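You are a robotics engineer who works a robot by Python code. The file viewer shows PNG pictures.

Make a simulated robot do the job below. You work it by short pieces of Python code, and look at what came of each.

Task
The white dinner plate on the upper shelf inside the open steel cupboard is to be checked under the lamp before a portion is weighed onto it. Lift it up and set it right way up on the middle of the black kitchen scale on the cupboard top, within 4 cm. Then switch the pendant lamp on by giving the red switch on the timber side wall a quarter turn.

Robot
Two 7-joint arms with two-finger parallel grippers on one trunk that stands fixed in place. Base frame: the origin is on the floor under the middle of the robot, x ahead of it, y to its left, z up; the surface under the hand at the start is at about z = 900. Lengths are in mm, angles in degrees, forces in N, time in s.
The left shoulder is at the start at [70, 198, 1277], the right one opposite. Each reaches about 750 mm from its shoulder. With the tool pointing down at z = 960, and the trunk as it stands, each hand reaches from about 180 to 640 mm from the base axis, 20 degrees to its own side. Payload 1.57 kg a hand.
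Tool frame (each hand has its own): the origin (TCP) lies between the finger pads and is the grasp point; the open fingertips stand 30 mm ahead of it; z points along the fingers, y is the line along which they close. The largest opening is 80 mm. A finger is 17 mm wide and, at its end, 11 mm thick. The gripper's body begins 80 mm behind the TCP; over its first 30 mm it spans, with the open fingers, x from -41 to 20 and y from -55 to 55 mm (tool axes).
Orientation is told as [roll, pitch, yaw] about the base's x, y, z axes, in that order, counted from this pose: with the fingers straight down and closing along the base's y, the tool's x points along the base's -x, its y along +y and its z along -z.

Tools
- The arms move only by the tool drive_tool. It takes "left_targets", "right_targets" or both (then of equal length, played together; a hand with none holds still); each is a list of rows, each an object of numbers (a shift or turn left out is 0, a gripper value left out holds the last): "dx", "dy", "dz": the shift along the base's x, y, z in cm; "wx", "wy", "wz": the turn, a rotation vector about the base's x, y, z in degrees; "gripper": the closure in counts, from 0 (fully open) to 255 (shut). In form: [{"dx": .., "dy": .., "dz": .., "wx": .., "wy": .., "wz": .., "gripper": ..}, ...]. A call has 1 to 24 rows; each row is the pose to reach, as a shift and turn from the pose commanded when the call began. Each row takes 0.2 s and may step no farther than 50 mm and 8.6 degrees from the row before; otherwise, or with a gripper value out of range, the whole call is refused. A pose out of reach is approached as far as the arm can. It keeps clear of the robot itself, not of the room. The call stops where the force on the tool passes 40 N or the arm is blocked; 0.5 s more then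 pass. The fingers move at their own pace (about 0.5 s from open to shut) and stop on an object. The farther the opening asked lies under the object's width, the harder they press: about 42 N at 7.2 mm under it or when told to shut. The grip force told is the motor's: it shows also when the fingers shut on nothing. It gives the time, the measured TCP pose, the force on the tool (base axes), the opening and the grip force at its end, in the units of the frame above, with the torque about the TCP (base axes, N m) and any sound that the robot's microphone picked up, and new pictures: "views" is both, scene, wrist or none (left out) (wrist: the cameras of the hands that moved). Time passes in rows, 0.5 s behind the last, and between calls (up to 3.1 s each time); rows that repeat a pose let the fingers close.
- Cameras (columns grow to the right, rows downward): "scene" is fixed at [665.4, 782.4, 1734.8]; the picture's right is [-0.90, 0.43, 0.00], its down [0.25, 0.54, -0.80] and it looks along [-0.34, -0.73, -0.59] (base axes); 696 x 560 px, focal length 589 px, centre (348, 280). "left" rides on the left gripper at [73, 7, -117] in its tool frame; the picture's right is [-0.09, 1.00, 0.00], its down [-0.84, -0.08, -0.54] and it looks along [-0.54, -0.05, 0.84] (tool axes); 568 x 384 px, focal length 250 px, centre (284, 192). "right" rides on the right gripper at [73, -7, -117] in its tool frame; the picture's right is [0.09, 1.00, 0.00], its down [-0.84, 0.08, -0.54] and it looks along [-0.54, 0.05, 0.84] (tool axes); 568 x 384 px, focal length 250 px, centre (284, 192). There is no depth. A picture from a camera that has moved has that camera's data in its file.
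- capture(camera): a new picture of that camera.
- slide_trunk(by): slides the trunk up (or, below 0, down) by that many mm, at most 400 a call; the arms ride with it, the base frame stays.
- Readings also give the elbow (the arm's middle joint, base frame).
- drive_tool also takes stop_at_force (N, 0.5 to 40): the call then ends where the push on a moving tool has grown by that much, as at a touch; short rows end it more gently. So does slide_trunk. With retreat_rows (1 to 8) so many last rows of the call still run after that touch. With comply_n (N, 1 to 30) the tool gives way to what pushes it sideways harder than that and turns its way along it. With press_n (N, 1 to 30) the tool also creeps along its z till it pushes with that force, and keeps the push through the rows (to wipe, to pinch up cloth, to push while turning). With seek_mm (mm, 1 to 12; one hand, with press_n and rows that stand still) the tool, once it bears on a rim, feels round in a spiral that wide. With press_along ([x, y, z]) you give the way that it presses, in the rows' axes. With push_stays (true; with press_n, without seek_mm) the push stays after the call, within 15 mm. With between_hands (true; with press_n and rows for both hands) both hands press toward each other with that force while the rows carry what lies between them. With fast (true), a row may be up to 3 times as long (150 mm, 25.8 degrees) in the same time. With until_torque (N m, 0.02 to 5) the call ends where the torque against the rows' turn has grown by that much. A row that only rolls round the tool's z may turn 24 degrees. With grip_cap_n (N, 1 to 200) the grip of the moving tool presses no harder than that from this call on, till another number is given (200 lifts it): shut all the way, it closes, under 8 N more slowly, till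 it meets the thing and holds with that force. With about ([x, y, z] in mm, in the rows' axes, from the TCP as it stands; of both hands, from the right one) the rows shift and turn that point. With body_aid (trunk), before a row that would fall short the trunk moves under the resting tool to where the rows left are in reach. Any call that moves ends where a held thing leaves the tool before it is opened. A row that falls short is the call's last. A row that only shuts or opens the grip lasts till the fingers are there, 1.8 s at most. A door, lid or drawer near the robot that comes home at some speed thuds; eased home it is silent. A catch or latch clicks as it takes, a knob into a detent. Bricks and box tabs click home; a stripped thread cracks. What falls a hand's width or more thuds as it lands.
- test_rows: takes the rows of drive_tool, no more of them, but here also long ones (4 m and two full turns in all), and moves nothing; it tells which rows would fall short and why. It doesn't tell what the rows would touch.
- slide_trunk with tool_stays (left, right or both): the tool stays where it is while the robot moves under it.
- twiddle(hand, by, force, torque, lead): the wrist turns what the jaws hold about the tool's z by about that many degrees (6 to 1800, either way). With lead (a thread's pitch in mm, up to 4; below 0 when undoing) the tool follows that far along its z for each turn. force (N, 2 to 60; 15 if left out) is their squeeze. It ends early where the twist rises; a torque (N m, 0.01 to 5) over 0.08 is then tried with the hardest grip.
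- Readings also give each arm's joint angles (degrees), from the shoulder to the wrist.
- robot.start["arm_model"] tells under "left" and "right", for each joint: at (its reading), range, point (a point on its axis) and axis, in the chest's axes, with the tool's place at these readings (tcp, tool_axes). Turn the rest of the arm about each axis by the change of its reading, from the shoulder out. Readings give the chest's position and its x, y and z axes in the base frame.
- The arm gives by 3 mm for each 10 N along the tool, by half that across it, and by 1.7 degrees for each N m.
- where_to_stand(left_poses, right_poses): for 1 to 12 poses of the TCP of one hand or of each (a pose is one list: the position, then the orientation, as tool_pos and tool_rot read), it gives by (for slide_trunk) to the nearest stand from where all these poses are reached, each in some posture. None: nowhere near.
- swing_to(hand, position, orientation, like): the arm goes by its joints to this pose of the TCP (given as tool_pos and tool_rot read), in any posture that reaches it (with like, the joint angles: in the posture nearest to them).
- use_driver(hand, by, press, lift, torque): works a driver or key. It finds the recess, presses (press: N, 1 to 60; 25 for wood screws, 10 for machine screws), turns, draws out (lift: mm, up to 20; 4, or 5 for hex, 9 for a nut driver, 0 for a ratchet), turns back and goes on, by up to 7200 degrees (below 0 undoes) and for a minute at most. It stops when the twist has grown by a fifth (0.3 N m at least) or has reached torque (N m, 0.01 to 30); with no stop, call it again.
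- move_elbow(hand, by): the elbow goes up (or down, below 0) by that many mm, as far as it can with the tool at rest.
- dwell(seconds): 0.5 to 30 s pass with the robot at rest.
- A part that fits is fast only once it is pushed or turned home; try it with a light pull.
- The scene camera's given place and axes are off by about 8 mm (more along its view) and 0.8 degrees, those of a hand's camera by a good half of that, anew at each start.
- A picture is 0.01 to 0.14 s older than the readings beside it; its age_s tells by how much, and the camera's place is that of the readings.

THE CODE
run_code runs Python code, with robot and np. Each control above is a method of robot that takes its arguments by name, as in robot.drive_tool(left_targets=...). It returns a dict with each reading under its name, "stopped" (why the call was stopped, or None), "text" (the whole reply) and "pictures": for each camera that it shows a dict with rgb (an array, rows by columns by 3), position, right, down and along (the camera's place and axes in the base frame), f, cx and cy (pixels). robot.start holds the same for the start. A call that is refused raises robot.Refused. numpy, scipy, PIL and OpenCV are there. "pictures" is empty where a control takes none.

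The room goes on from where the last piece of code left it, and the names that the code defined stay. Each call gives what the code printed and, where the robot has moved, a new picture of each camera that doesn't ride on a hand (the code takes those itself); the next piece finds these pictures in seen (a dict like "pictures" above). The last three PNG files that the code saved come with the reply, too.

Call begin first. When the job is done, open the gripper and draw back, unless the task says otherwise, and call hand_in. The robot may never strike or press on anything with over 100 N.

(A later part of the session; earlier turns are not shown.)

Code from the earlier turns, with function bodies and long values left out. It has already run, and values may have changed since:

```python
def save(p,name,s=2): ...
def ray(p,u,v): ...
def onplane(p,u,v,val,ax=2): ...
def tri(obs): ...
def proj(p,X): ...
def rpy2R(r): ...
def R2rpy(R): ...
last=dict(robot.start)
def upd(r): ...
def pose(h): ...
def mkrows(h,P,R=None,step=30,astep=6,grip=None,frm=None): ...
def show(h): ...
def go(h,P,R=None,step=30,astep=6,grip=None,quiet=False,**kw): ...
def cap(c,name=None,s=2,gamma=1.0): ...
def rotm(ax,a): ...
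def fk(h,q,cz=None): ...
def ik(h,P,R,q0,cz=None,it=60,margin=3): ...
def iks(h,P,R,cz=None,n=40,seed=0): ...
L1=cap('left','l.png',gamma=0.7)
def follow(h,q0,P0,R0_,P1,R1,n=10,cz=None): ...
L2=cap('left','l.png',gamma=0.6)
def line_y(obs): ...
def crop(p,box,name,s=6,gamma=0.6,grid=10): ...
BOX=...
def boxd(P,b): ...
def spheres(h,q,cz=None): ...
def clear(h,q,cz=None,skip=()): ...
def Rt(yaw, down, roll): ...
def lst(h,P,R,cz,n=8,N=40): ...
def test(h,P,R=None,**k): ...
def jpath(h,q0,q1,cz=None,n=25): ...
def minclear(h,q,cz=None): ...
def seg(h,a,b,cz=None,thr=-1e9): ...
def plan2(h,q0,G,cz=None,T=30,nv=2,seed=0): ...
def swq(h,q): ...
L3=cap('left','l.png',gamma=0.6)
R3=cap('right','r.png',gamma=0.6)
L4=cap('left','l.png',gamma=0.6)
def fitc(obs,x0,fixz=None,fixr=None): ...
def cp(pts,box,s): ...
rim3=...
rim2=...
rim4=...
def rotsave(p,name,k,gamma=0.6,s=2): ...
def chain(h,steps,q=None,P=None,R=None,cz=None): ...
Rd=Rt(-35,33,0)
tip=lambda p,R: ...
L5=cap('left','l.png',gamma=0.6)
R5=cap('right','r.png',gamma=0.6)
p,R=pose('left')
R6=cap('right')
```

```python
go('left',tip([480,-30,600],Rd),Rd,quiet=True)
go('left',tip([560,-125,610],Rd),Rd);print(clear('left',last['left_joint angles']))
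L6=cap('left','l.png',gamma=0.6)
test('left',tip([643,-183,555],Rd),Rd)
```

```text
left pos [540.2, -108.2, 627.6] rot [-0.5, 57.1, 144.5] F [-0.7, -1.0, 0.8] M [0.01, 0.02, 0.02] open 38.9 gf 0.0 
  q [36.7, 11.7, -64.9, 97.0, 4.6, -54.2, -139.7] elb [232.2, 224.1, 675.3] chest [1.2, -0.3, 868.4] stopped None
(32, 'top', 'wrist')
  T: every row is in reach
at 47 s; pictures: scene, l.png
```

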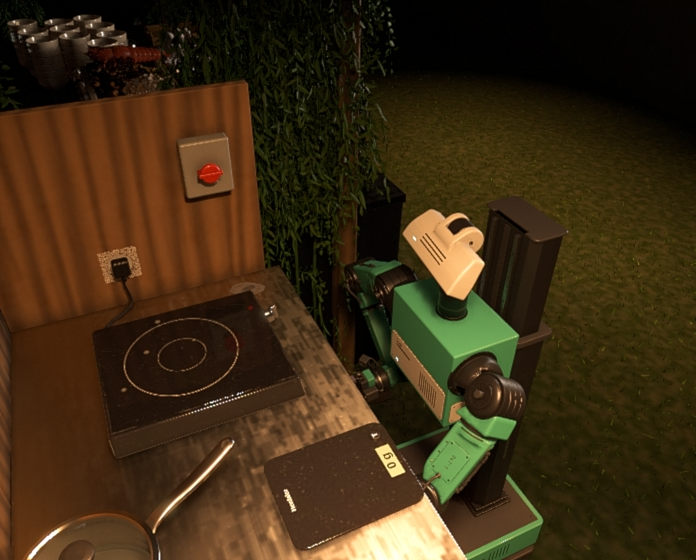

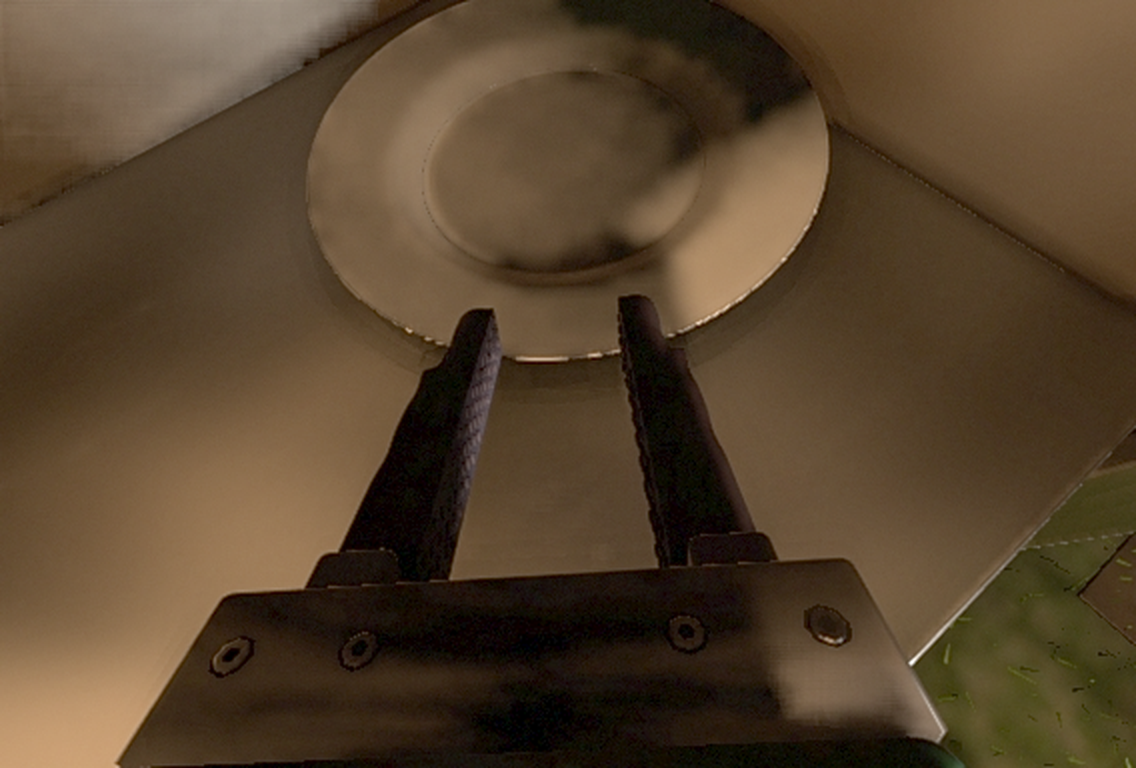

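```python
h2=lambda L:[(u/2,v/2) for u,v in L]
rim6=h2([(307,190),(322,120),(380,50),(460,5),(715,3),(790,55),(828,140),(815,215),(750,293),(680,335),(545,360),(410,333),(340,278)])
well6=h2([(424,175),(450,115),(510,80),(580,68),(650,85),(703,150),(680,215),(620,258),(540,273),(470,250)])
rim5=h2([(439,55),(465,13),(783,28),(755,75),(690,108),(590,125),(500,113),(455,88)])
print(fitc([(L6,rim6)],[680,-210,572,130],fixz=572))
print(fitc([(L6,rim6),(L5,rim5),(L4,rim4),(L2,rim2),(R3,rim3)],[680,-210,572,130]))
print(fitc([(L6,well6)],[680,-210,552,70],fixz=552))
```

```text
(array([ 677.3, -201.7,  572. ,  132. ]), np.float64(0.47339378802425985))
(array([ 681.6, -205.6,  567.5,  135.3]), np.float64(0.999509570977454))
(array([ 680.4, -203.2,  554.6,   76.7]), np.float64(0.6640984784919908))
at 47 s; pictures: none, as the robot has not moved
```

```python
go('left',tip([652,-185,590],Rd),Rd,step=20);print(clear('left',last['left_joint angles']))
p,R=pose('left')
r=go('left',p+[0,0,-40],Rd,step=4,stop_at_force=4)
p,R=pose('left');print('lowest tip corner',(p+R@[-8.5,0,30]),clear('left',last['left_joint angles']))
L7=cap('left','l.png',gamma=0.6)
```

```text
left pos [631.6, -171.4, 603.5] rot [0.4, 57.0, 145.1] F [-1.2, 0.3, 0.7] M [-0.03, 0.04, 0.0] open 38.9 gf 0.0 
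  q [52.7, -11.0, -67.6, 50.0, 13.5, -34.4, -142.8] elb [267.7, 124.2, 729.7] chest [1.4, -0.6, 868.4] stopped None
(28, 'top', 'elbow')
left pos [632.0, -172.1, 574.9] rot [0.0, 57.3, 145.3] F [0.0, 0.1, 0.7] M [-0.03, -0.02, -0.01] open 38.9 gf 0.1 
  q [51.5, -14.1, -69.0, 41.2, 10.2, -27.8, -140.2] elb [261.1, 113.9, 727.4] chest [1.2, -0.6, 868.4] stopped stopped in row 10 (left hand): the force on the tool changed by as much as was asked; the commanded pose now lies on the row's line, as far along as the tool got
lowest tip corner [ 649.  -183.9  551.5] (30, 'chest', 'upper')
at 51 s; pictures: scene, l.png
```

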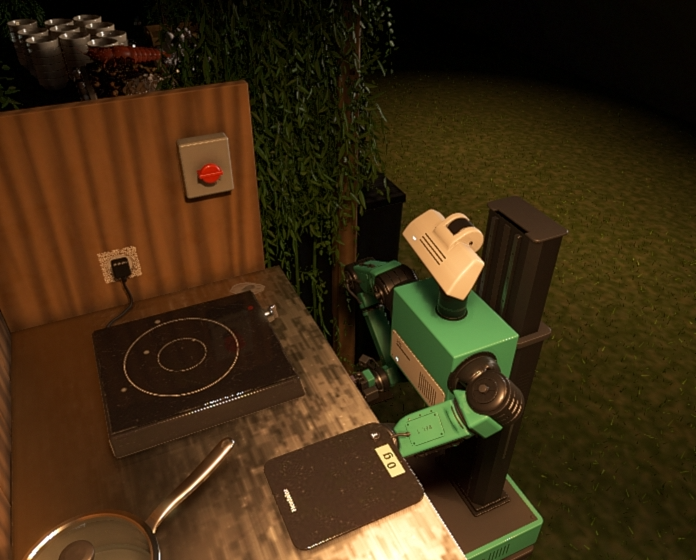

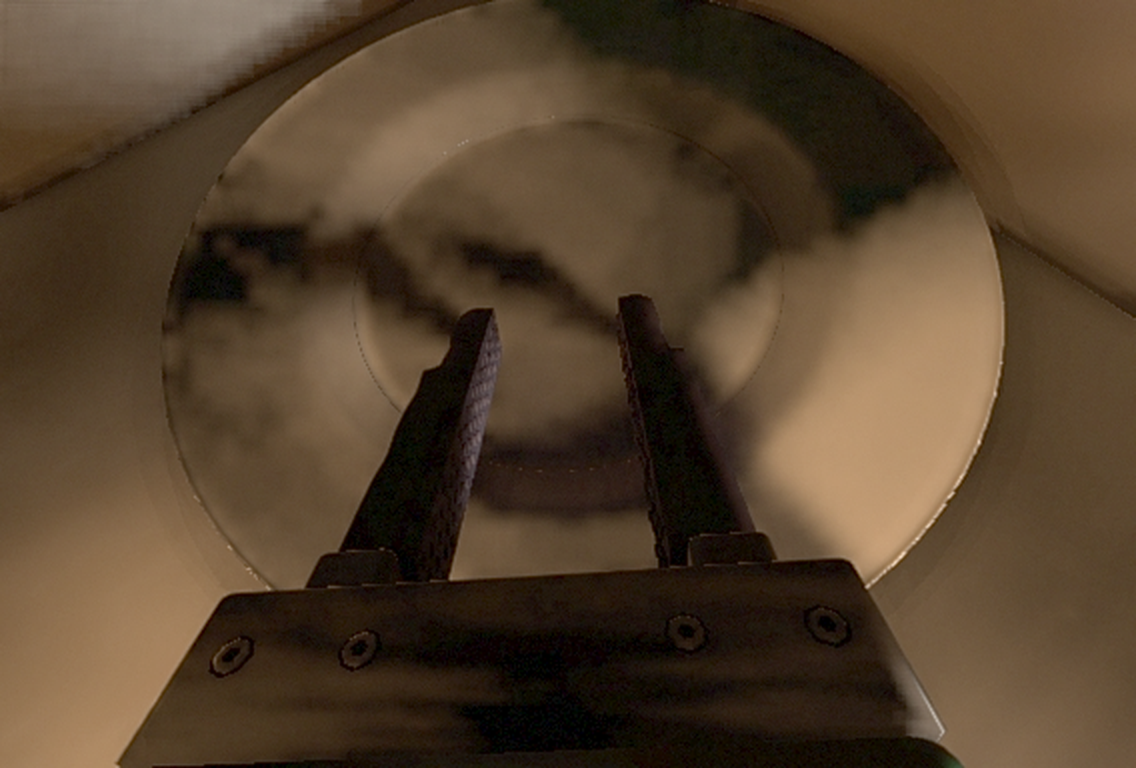

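```python
def drag(d,n,N=9,hold=3):
    rows=[dict(dx=0.,dy=0.)]*hold+[dict(dx=d[0]*i/n/10,dy=d[1]*i/n/10) for i in range(1,n+1)]
    r=upd(robot.drive_tool(left_targets=rows,press_n=N,press_along=[0,0,-1]));show('left');print(clear('left',last['left_joint angles']));return r
r=drag([-42,44],10,hold=5)
L8=cap('left','l.png',gamma=0.6)
```

```text
left pos [590.9, -129.2, 574.3] rot [-0.2, 57.7, 145.0] F [0.4, -0.8, 7.3] M [-0.1, 0.02, 0.03] open 38.8 gf 0.0 
  q [41.3, 3.0, -67.8, 71.4, 4.1, -37.9, -137.8] elb [243.0, 186.4, 689.2] chest [1.0, -1.2, 866.9] stopped None
(43, 'chest', 'upper')
at 54 s; pictures: scene, l.png
```

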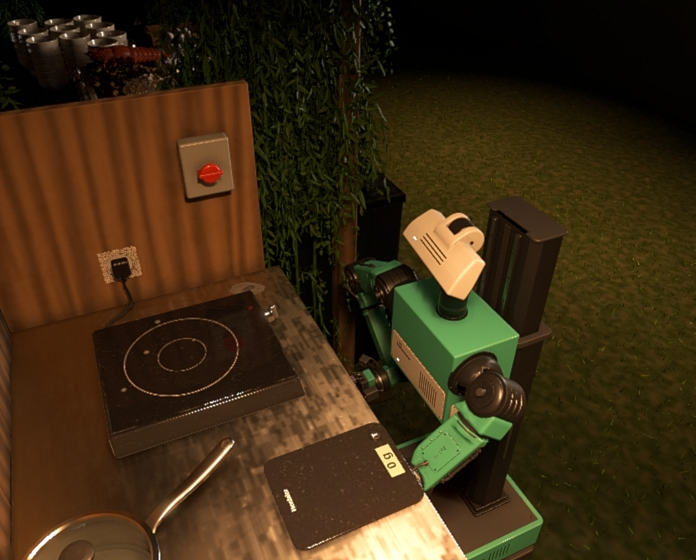

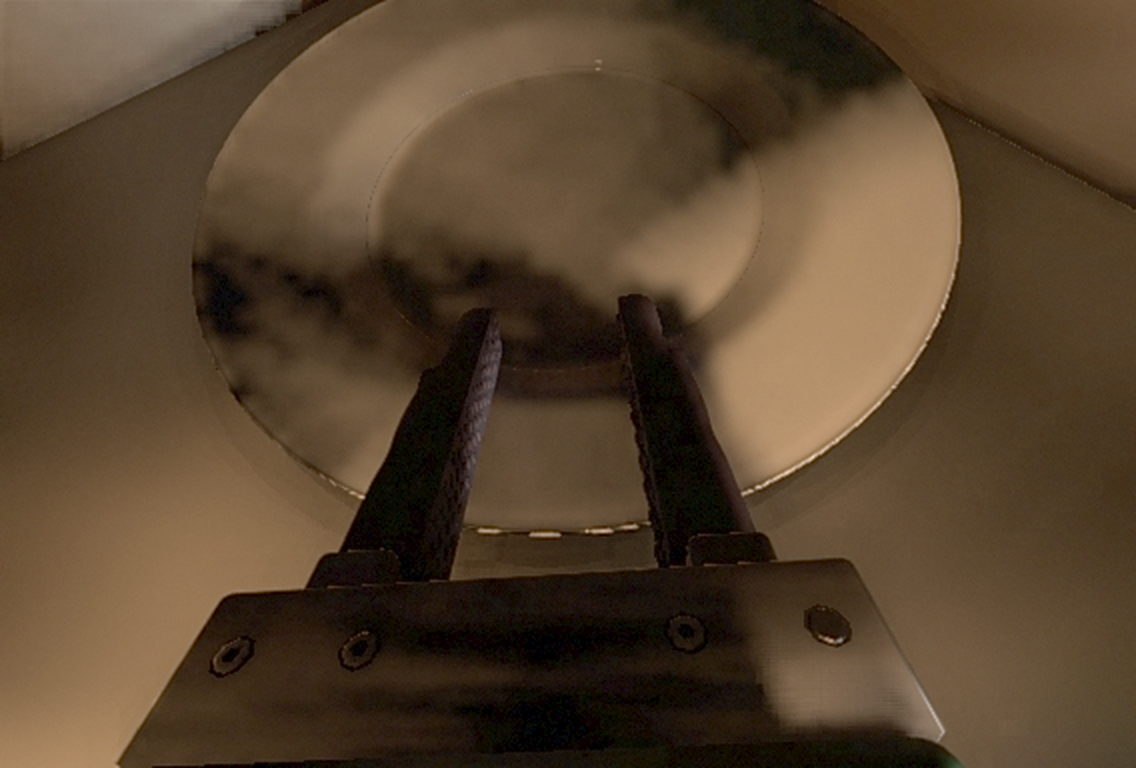

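```python
rim8=h2([(192,260),(208,180),(270,80),(380,3),(820,3),(905,75),(958,200),(945,305),(880,405),(770,485),(560,537),(345,492),(240,400)])
print(fitc([(L8,rim8)],[660,-180,570,133],fixz=570))
p,R=pose('left');print('tip',(p+R@[-8.5,0,30]))
r=drag([-48,52],12,hold=3)
L9=cap('left','l.png',gamma=0.6)
R7=cap('right');crop(R7,(170,0,310,290),'c2.png',s=4)
```

```text
(array([ 665.9, -182.5,  570. ,  134.4]), np.float64(0.9935684264825719))
tip [ 608.  -141.1  551.1]
left pos [542.0, -76.8, 573.9] rot [-0.3, 57.7, 144.9] F [2.0, -2.8, 8.7] M [0.06, -0.12, -0.1] open 38.8 gf 0.1 
  q [33.0, 18.0, -67.1, 93.7, 0.9, -43.1, -135.9] elb [213.0, 251.1, 667.8] chest [0.8, -1.2, 866.9] stopped None
(44, 'shelf', 'body')
at 58 s; pictures: scene, l.png, c2.png
```

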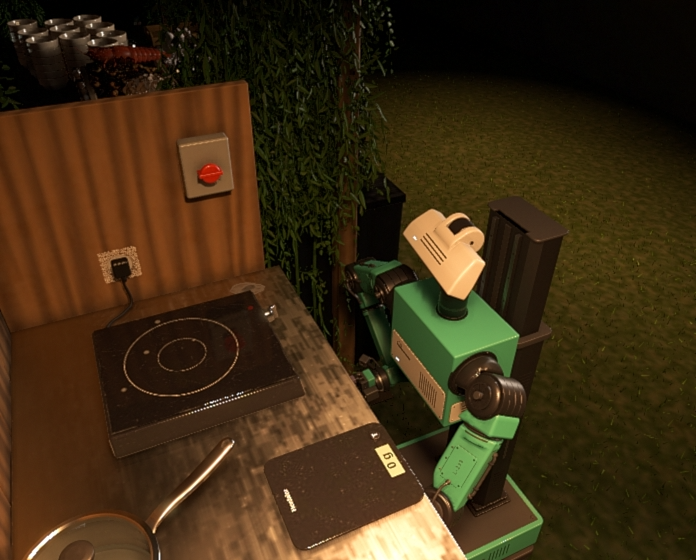

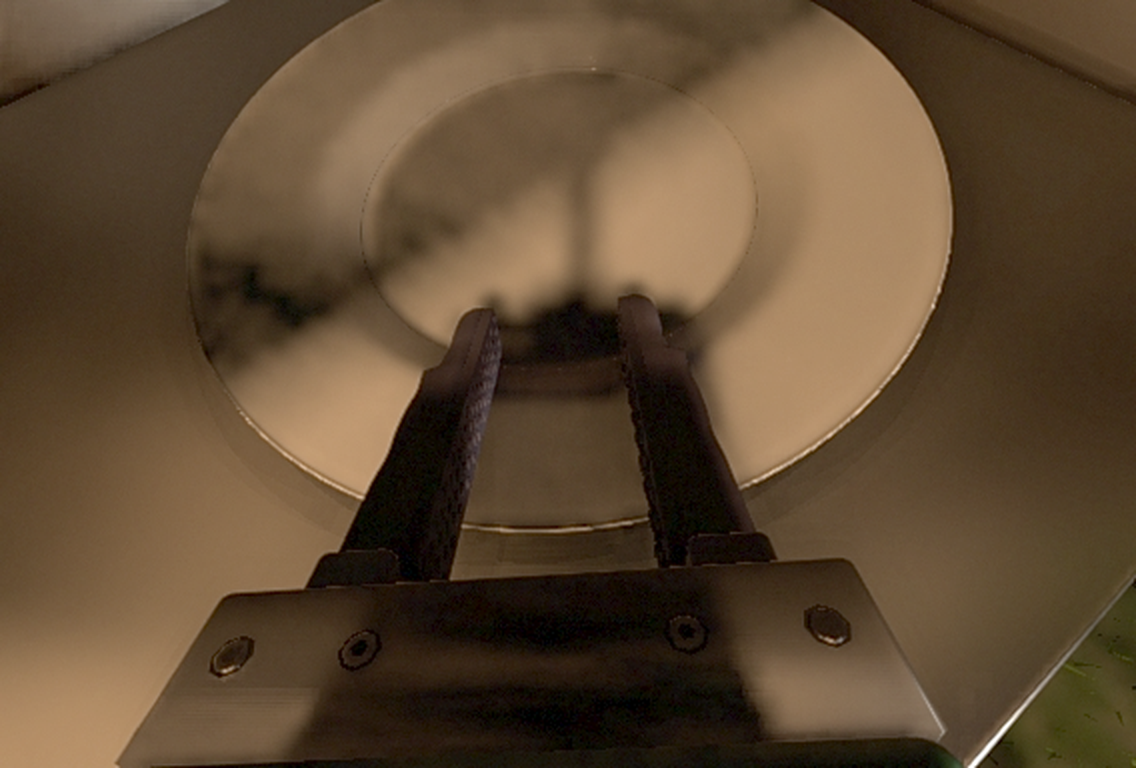

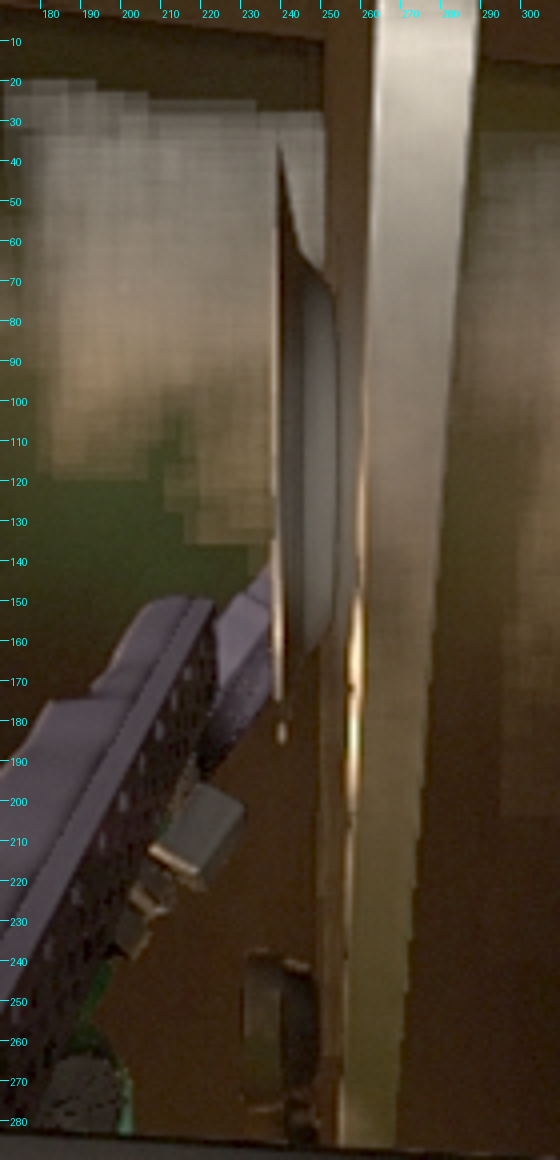

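```python
p,R=pose('left')
chain('left',[(p+[-133,135,0],R,868)])
r=drag([-75,78],18,hold=3)
L10=cap('left')
r=drag([-56,57],14,hold=3)
p,R=pose('left');print('tip',(p+R@[-8.5,0,30]))
L11=cap('left','l.png',gamma=0.6)
R8=cap('right');crop(R8,(170,50,310,290),'c2.png',s=4)
```

```text
[409.  58. 574.] 868 True [   3.   56.  -57.  130.  -15.  -37. -124.] e [ 92. 393. 712.] w [263. 159. 686.] (43, 'shelf', 'body')
left pos [468.7, 0.9, 574.9] rot [-0.3, 57.8, 144.6] F [3.1, -2.5, 7.9] M [0.01, -0.11, -0.08] open 38.8 gf 0.1 
  q [19.7, 39.8, -64.5, 118.1, -5.4, -43.1, -131.1] elb [151.4, 340.8, 677.6] chest [0.9, -1.1, 866.9] stopped None
(44, 'shelf', 'body')
left pos [412.9, 57.9, 575.4] rot [-0.2, 57.7, 144.9] F [2.2, -2.5, 8.4] M [0.02, -0.1, -0.08] open 38.8 gf 0.1 
  q [5.4, 57.2, -58.7, 130.4, -14.8, -36.4, -122.7] elb [98.3, 395.2, 713.2] chest [0.6, -0.9, 866.9] stopped None
(58, 'shelf', 'body')
tip [430.   46.  552.2]
at 66 s; pictures: scene, l.png, c2.png
```

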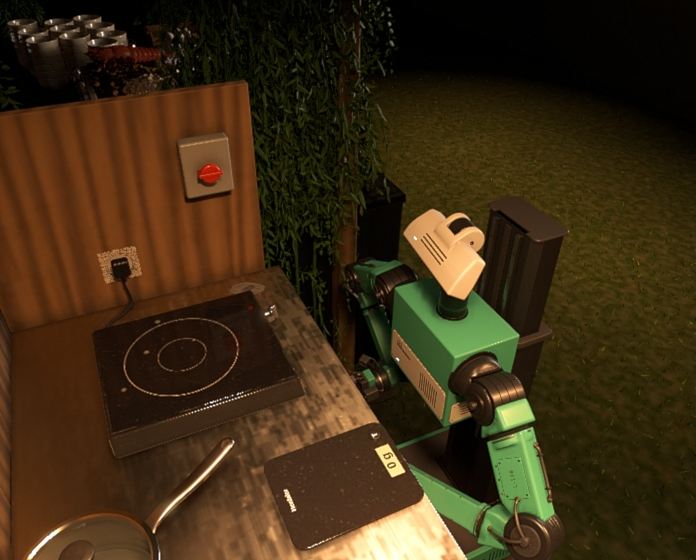

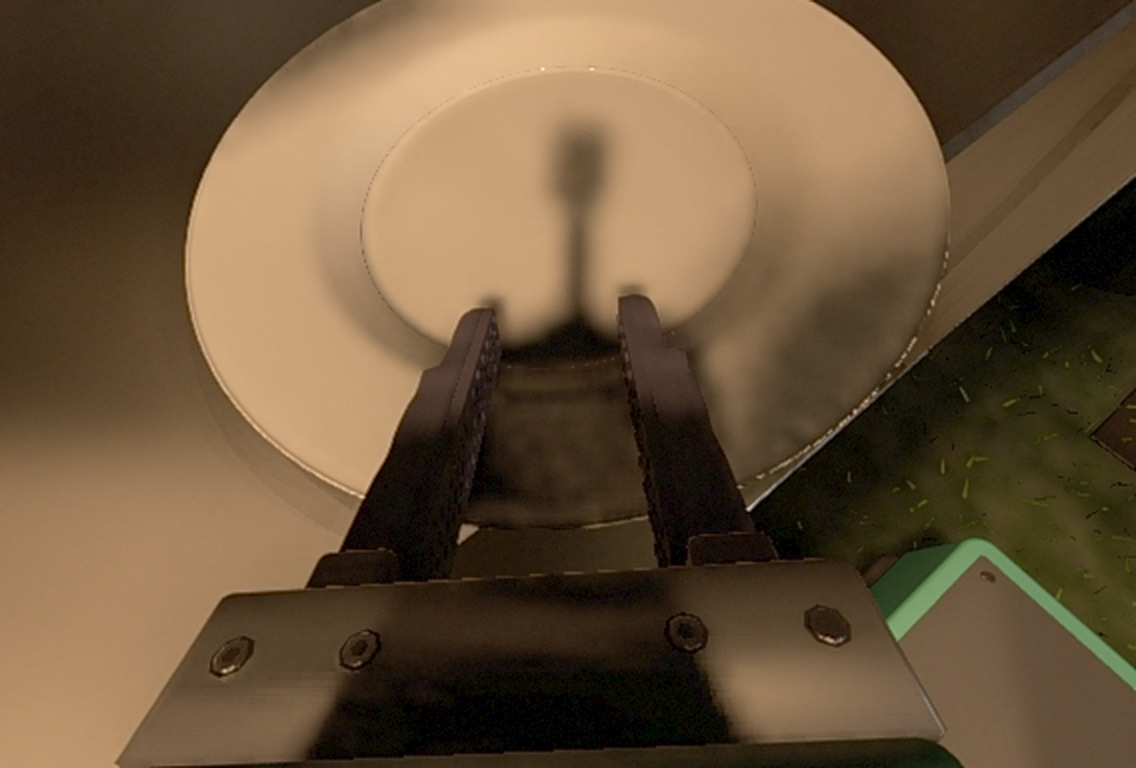

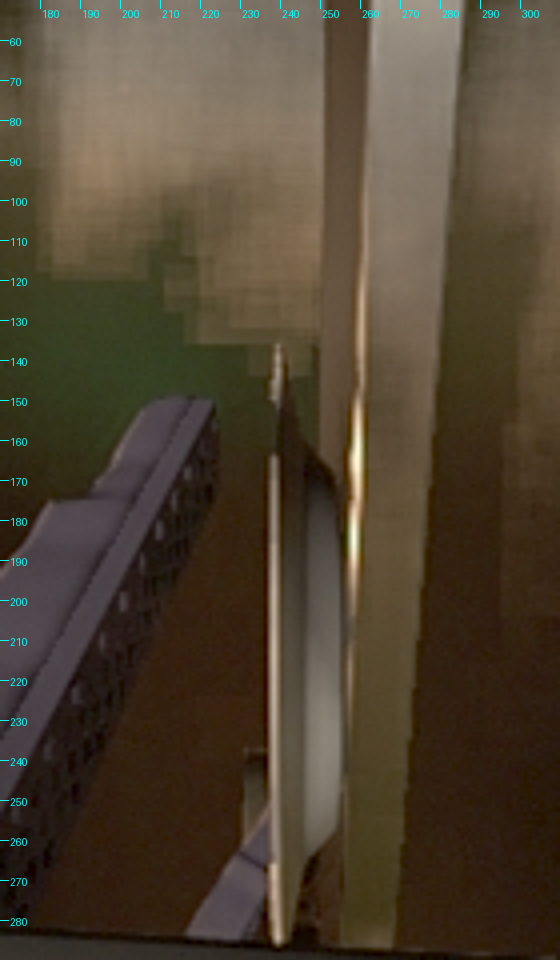

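```python
p,R=pose('left')
go('left',p+[3,-2,15],Rd,step=5,quiet=True)
go('left',p+[0,0,50],Rt(-33,25,0),step=12)
L12=cap('left','l0.png',gamma=0.6)
r=upd(robot.slide_trunk(by=90,tool_stays='both'));show('left');show('right')
cz=last['chest position'][2]
chain('left',[([310,85,615],Rt(-25,15,0),cz),([290,72,590],Rt(-20,10,-90),cz),([365,46,567],Rt(-20,10,-90),cz)])
```

```text
left pos [412.6, 58.8, 624.9] rot [-0.3, 64.8, 147.0] F [-0.5, 0.9, 1.2] M [0.01, -0.01, 0.0] open 38.9 gf 0.0 
  q [1.4, 59.2, -53.7, 135.8, -22.8, -36.6, -116.2] elb [91.0, 399.4, 721.9] chest [0.9, -0.9, 868.3] stopped None
left pos [412.6, 59.0, 624.9] rot [-0.3, 64.8, 147.0] F [0.0, 0.2, 0.9] M [0.0, 0.0, 0.05] open 38.9 gf 0.3 
  q [-9.5, 47.0, -47.8, 116.4, -40.1, -21.8, -110.2] elb [58.1, 367.7, 772.4] chest [0.9, -0.3, 955.4] stopped None
right pos [244.0, -199.3, 539.2] rot [-81.9, -0.2, 90.1] F [0.1, 0.3, -0.5] M [0.0, 0.0, -0.01] open 80.0 gf 0.1 
  q [-8.3, 53.7, -86.0, 88.0, -90.4, -86.3, 56.0] elb [45.1, -380.4, 786.4] chest [0.9, -0.3, 955.4] stopped None
[310  85 615] 955.4 True [ -59.   -8.   -8.  116.  -67.   26. -135.] e [-128.  160.  803.] w [126. 171. 669.] (-30, 'col', 'elbow')
[290  72 590] 955.4 True [-59.  -8. -16. 110. -32.  26. -82.] e [-130.  158.  807.] w [ 96. 143. 626.] (-31, 'col', 'elbow')
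[365  46 567] 955.4 True [-42. -11. -17.  98. -32.  19. -82.] e [-74. 143. 756.] w [171. 117. 604.] (-45, 'col', 'elbow')
at 71 s; pictures: scene, l0.png
```

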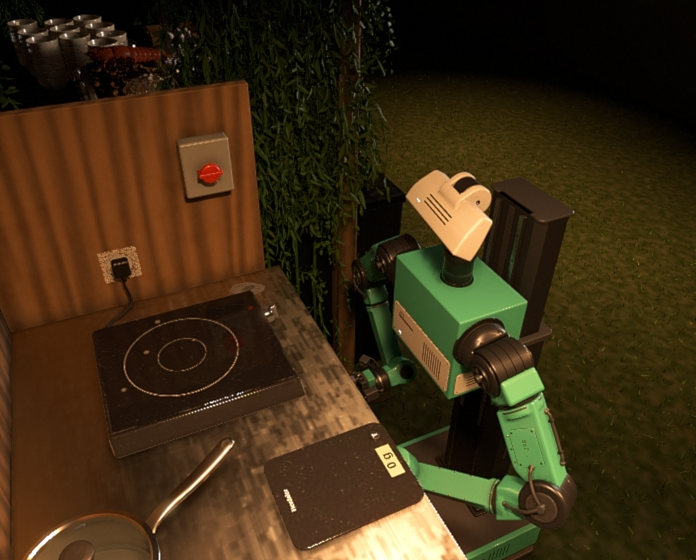

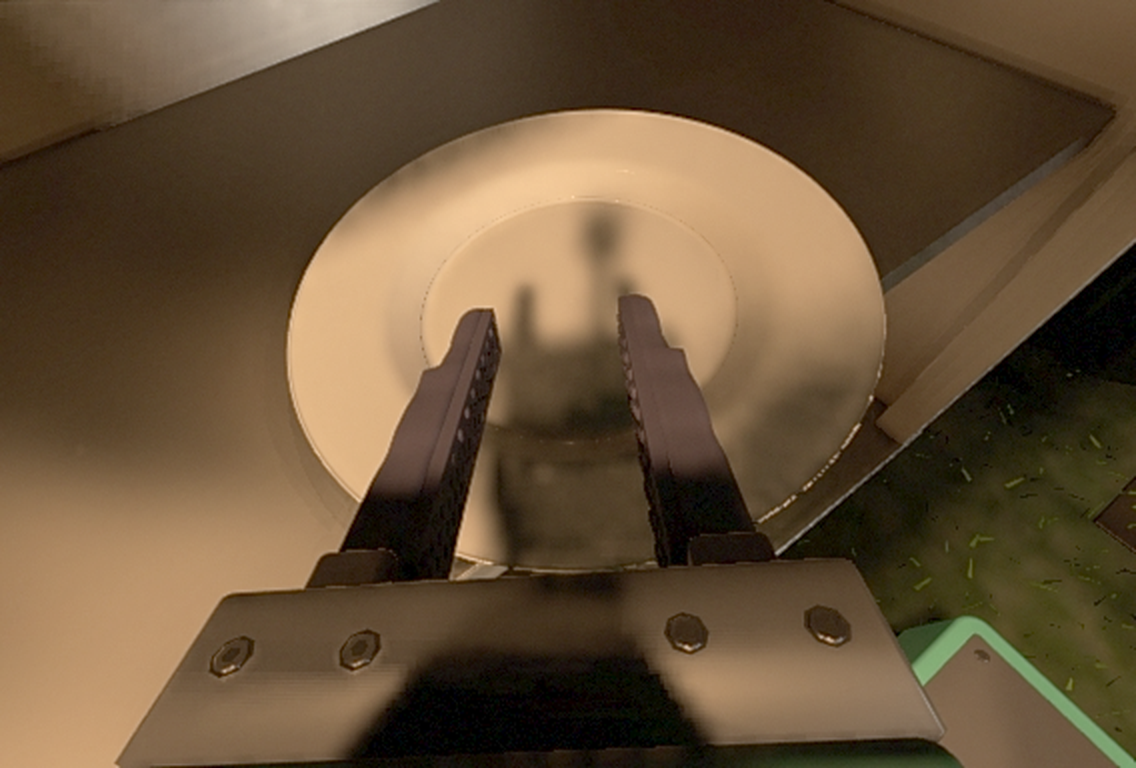

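```python
rim12=h2([(287,345),(305,265),(370,190),(470,133),(600,108),(720,128),(820,190),(875,270),(886,340),(865,420),(810,485),(570,571),(350,490),(305,425)])
print(fitc([(L12,rim12)],[484,5,570,133],fixz=570))
r=upd(robot.move_elbow(hand='left',by=60));show('left');print(clear('left',last['left_joint angles']))
cz=last['chest position'][2]
chain('left',[([310,85,615],Rt(-25,15,0),cz),([290,72,590],Rt(-20,10,-90),cz),([365,46,567],Rt(-20,10,-90),cz)])
```

```text
(array([ 489.9,    7.1, 1329.5,  133.4]), np.float64(1.0840633737289402))
left pos [412.7, 59.3, 625.0] rot [-0.4, 64.8, 147.0] F [0.7, -0.7, -0.2] M [-0.01, -0.01, 0.0] open 38.9 gf 0.1 
  q [28.3, 60.1, -87.6, 113.6, -54.6, -32.0, -72.6] elb [140.1, 399.3, 828.5] chest [1.5, 0.6, 958.6] stopped None
(59, 'top', 'cam')
[310  85 615] 958.6 True [ 13.  63. -93. 114. -85. -56. -53.] e [ 98. 410. 824.] w [126. 171. 669.] (62, 'top', 'cam')
[290  72 590] 958.6 True [  7.  52. -93. 103. -90. -67.  39.] e [ 90. 381. 786.] w [ 96. 143. 626.] (94, 'col', 'wrist')
[365  46 567] 958.6 True [ 14.  43. -89.  91. -85. -58.  41.] e [119. 349. 763.] w [171. 117. 604.] (100, 'col', 'wrist')
at 73 s; pictures: scene
```

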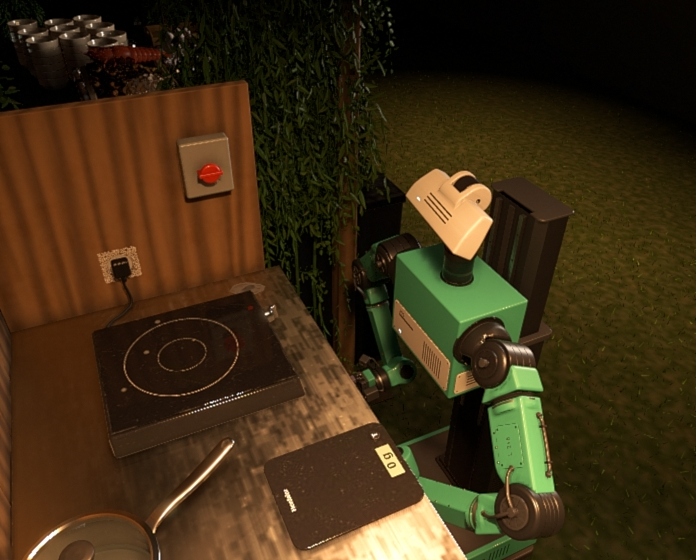

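```python
C=np.array([490,7,570.]);yaw=-12
u=np.array([np.cos(np.radians(yaw)),np.sin(np.radians(yaw)),0])
Rg=Rt(yaw,10,-90)
go('left',[300,75,618],Rt(-22,15,0))
go('left',[285,55,600],Rg,grip=130,astep=7)
Ppre=C-u*195;Ppre[2]=580
go('left',Ppre,Rg,step=10)
print(clear('left',last['left_joint angles']))
go('right',[235,-190,552],Rt(25,8,90))
L13=cap('left','l.png',gamma=0.7);R9=cap('right','r.png',gamma=0.6)
```

```text
left pos [299.2, 74.1, 619.7] rot [1.9, 75.0, 159.5] F [-0.5, 0.1, -0.5] M [0.0, -0.01, 0.01] open 38.9 gf 0.1 
  q [8.8, 60.3, -92.0, 115.2, -83.7, -59.9, -57.4] elb [93.4, 403.3, 810.5] chest [1.3, 0.6, 958.5] stopped None
left pos [285.3, 54.0, 598.6] rot [79.9, 0.3, -102.3] F [-1.2, -0.9, -0.4] M [-0.05, 0.02, 0.02] open 38.9 gf 0.0 
  q [1.5, 45.0, -89.6, 102.6, -86.4, -73.2, 30.7] elb [75.7, 355.1, 763.5] chest [1.0, 0.4, 958.9] stopped None
left pos [301.1, 48.2, 581.0] rot [79.9, -0.1, -101.6] F [0.2, 0.8, -0.2] M [0.0, -0.01, 0.03] open 38.9 gf 0.0 
  q [2.7, 41.2, -88.6, 96.8, -85.6, -71.8, 33.1] elb [79.8, 341.1, 753.2] chest [1.2, 0.3, 958.9] stopped None
(92, 'col', 'wrist')
right pos [234.6, -191.2, 550.9] rot [-82.1, -0.1, 115.0] F [-0.2, -0.4, -0.8] M [0.03, 0.0, 0.02] open 80.0 gf 0.1 
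  q [0.3, 65.9, -91.2, 89.2, -110.0, -73.9, 67.7] elb [71.1, -416.9, 830.5] chest [1.1, 0.2, 958.9] stopped None
at 79 s; pictures: scene, l.png, r.png
```

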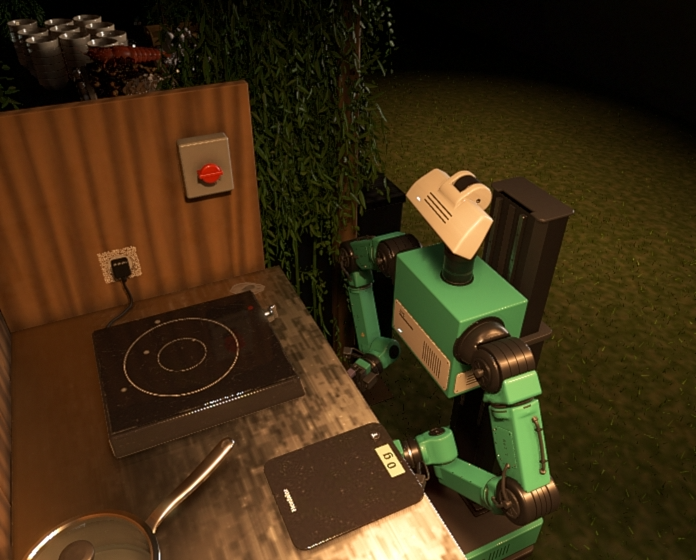

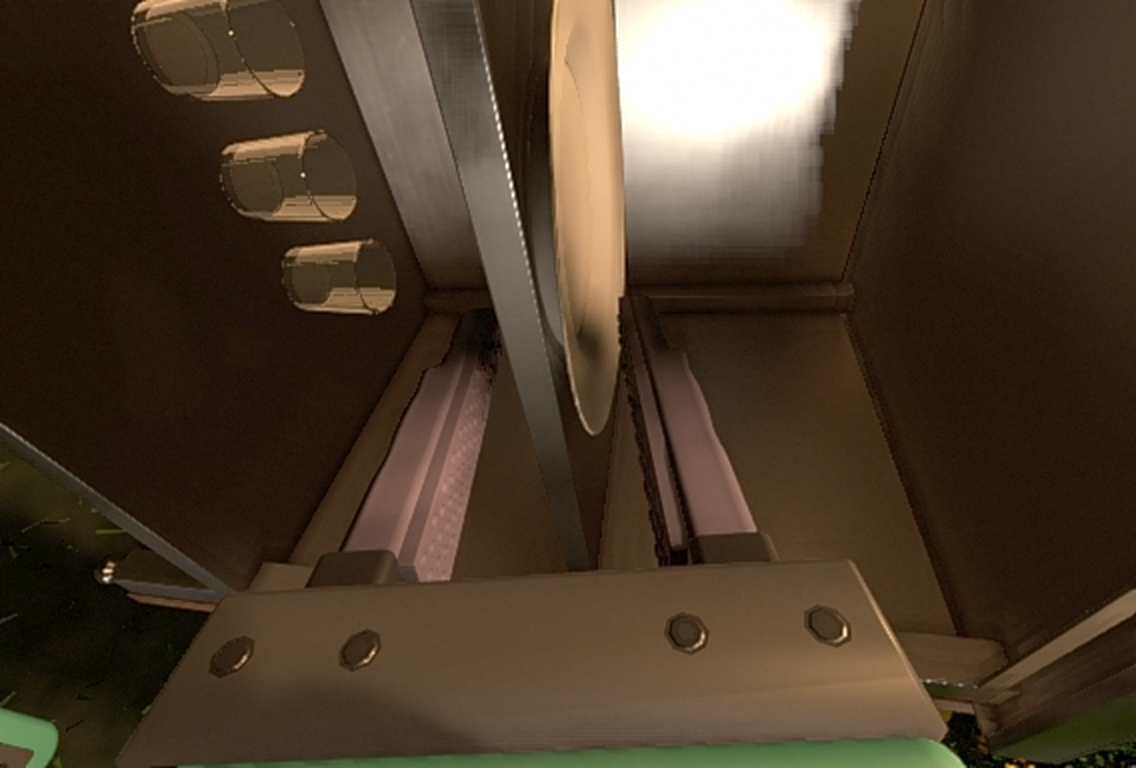

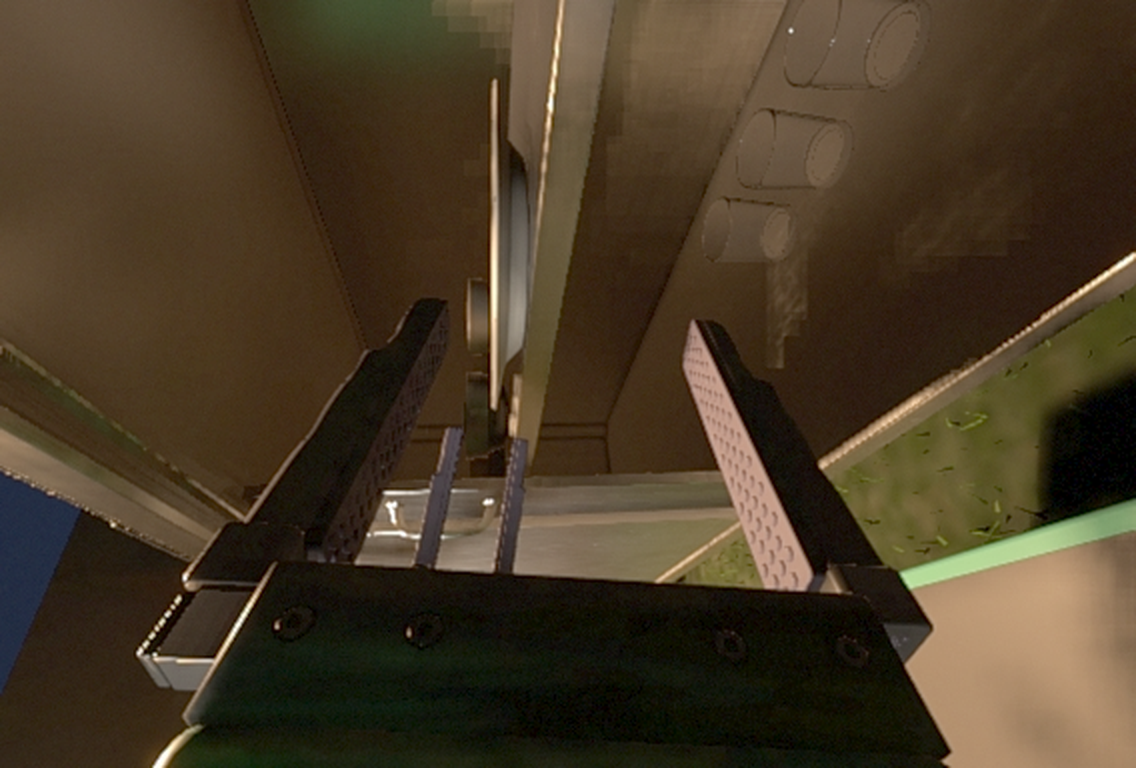

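```python
def side(p,box,name,s=8,gamma=0.6):
    crop(p,box,name,s=s,gamma=gamma)
side(R9,(200,150,290,290),'c.png')
def invert_plane(p,u_,v_,P0,n):
    o,d=ray(p,u_,v_);return o+d*((P0-o)@n)/(d@n)
p,R=pose('left')
for y in(-19.5,19.5): print('tip',p+R@[0,y,30],proj(R9,p+R@[0,y,30]))
for rr,z in[(134,570),(92,560),(75,545)]: print(rr,z,proj(R9,np.r_[(C-u*rr)[:2],z]))
```

```text
tip [326.8  42.5 556.3] [254.2 219.5]
tip [333.6  41.3 594.7] [228.6 215.5]
134 570 [245.1 198.8]
92 560 [251.3 174.2]
75 545 [260.3 164.9]
at 79 s; pictures: c.png
```

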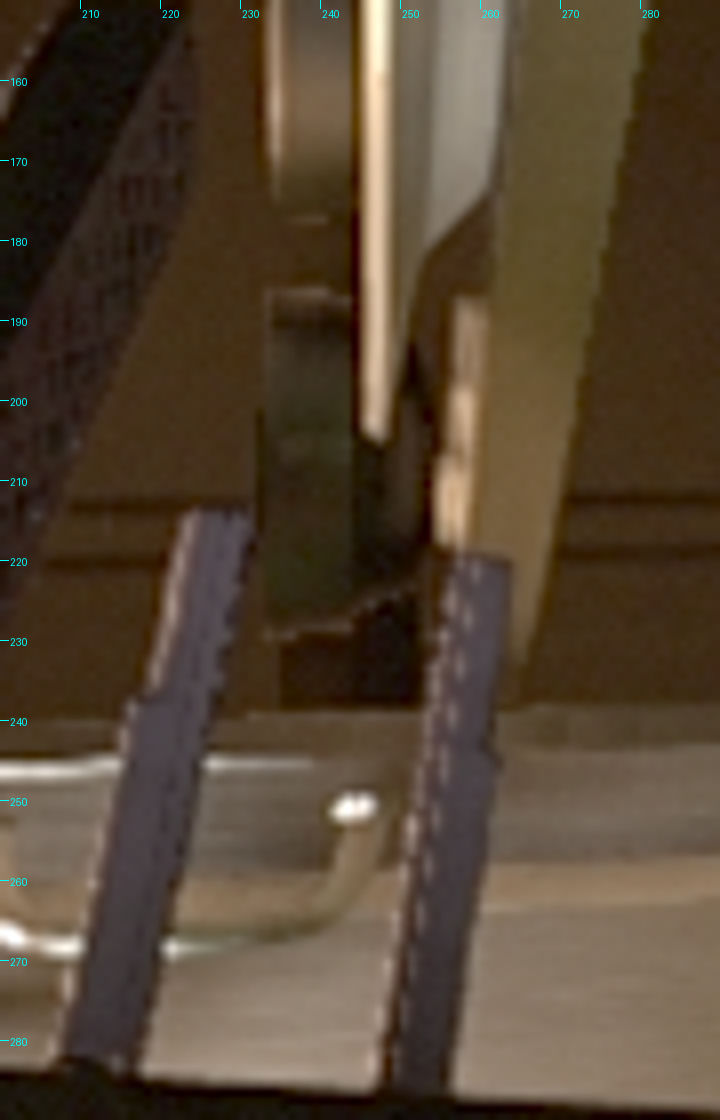

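```python
Pg=C-u*125;Pg[2]=568.6
go('left',Pg-Rg[:,2]*50,Rg,step=10,grip=178)
r=go('left',Pg,Rg,step=5,stop_at_force=4)
L14=cap('left','l.png',gamma=0.7);R10=cap('right');side(R10,(210,140,290,260),'c.png')
```

```text
left pos [319.2, 44.0, 576.8] rot [80.3, 0.2, -102.0] F [-0.7, -0.1, -0.4] M [0.04, 0.01, 0.02] open 23.9 gf 0.1 
  q [5.8, 39.8, -89.1, 94.8, -83.8, -70.4, 33.4] elb [90.3, 335.1, 748.4] chest [-0.0, -1.1, 958.1] stopped None
left pos [367.8, 32.8, 568.8] rot [79.7, 0.0, -102.0] F [-0.3, 0.3, 0.6] M [0.0, 0.02, 0.0] open 23.9 gf 0.1 
  q [10.1, 35.7, -86.0, 89.5, -80.1, -64.6, 33.6] elb [110.5, 321.3, 745.2] chest [0.1, -1.2, 958.1] stopped None
at 83 s; pictures: scene, l.png, c.png
```

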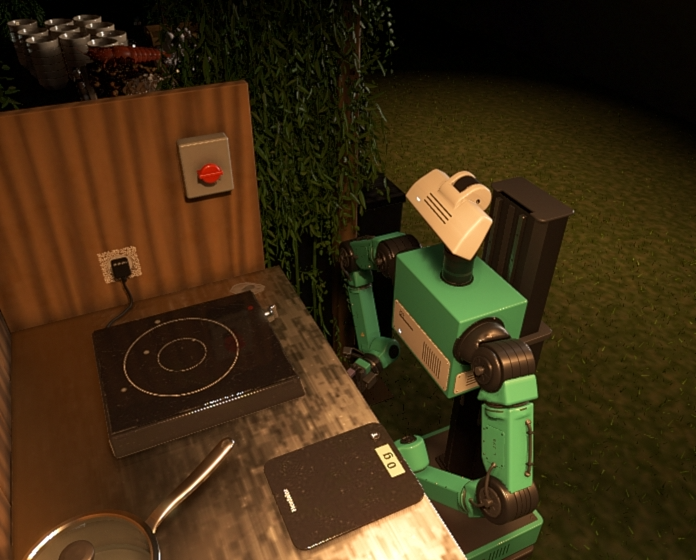

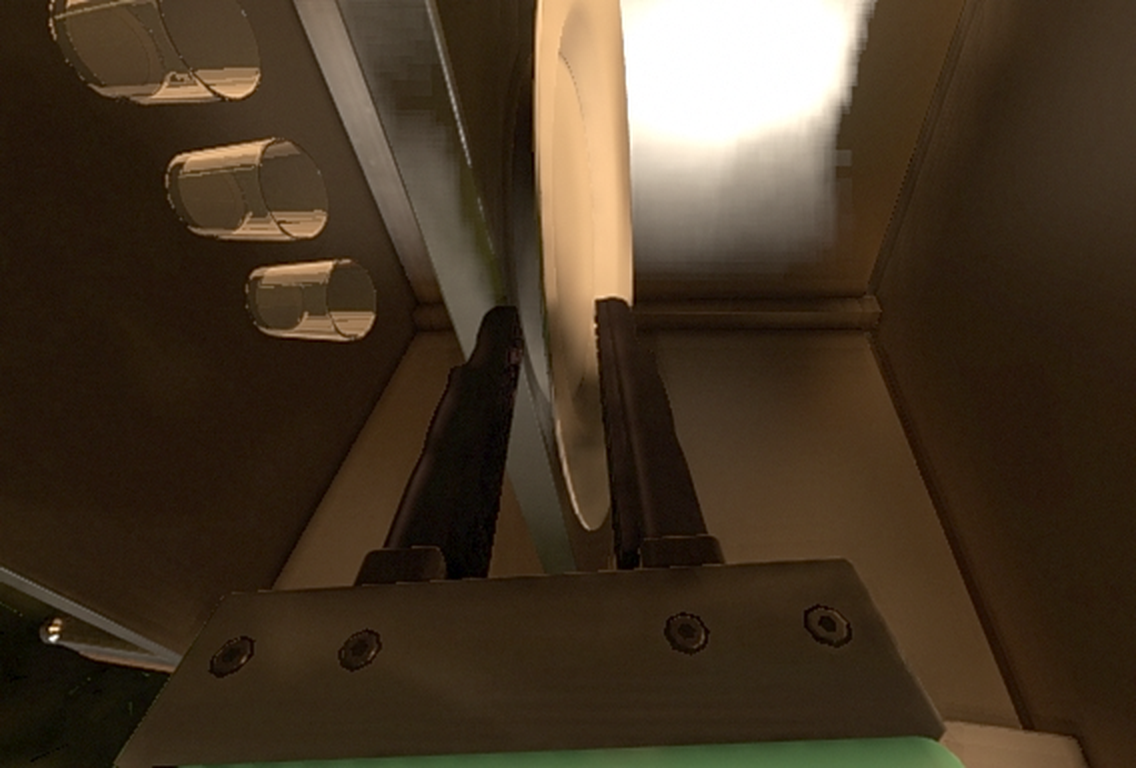

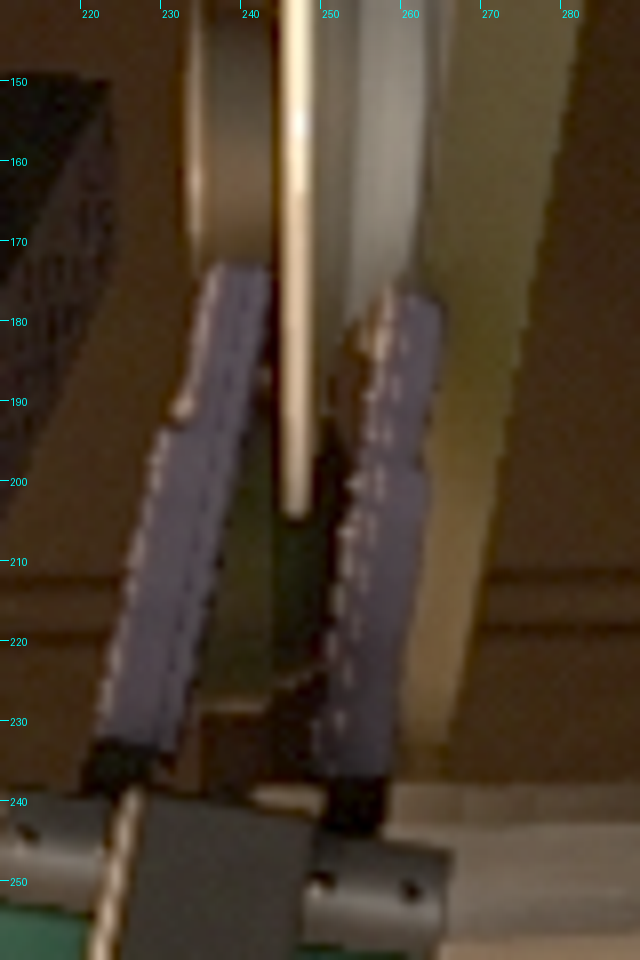

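```python
r=upd(robot.drive_tool(left_targets=[dict(gripper=g) for g in (200,220,235,255,255,255)]));show('left')
L15=cap('left','l.png',gamma=0.7);R11=cap('right');side(R11,(210,20,290,260),'c.png',s=5)
```

```text
left pos [367.5, 32.5, 568.1] rot [79.7, -0.3, -101.9] F [-0.8, 0.6, 0.0] M [-0.14, 0.22, 0.05] open 4.9 gf 42.1 
  q [10.0, 35.5, -86.0, 89.4, -80.1, -64.6, 33.9] elb [108.7, 319.7, 742.3] chest [0.2, -1.1, 958.1] stopped None
at 85 s; pictures: scene, l.png, c.png
```

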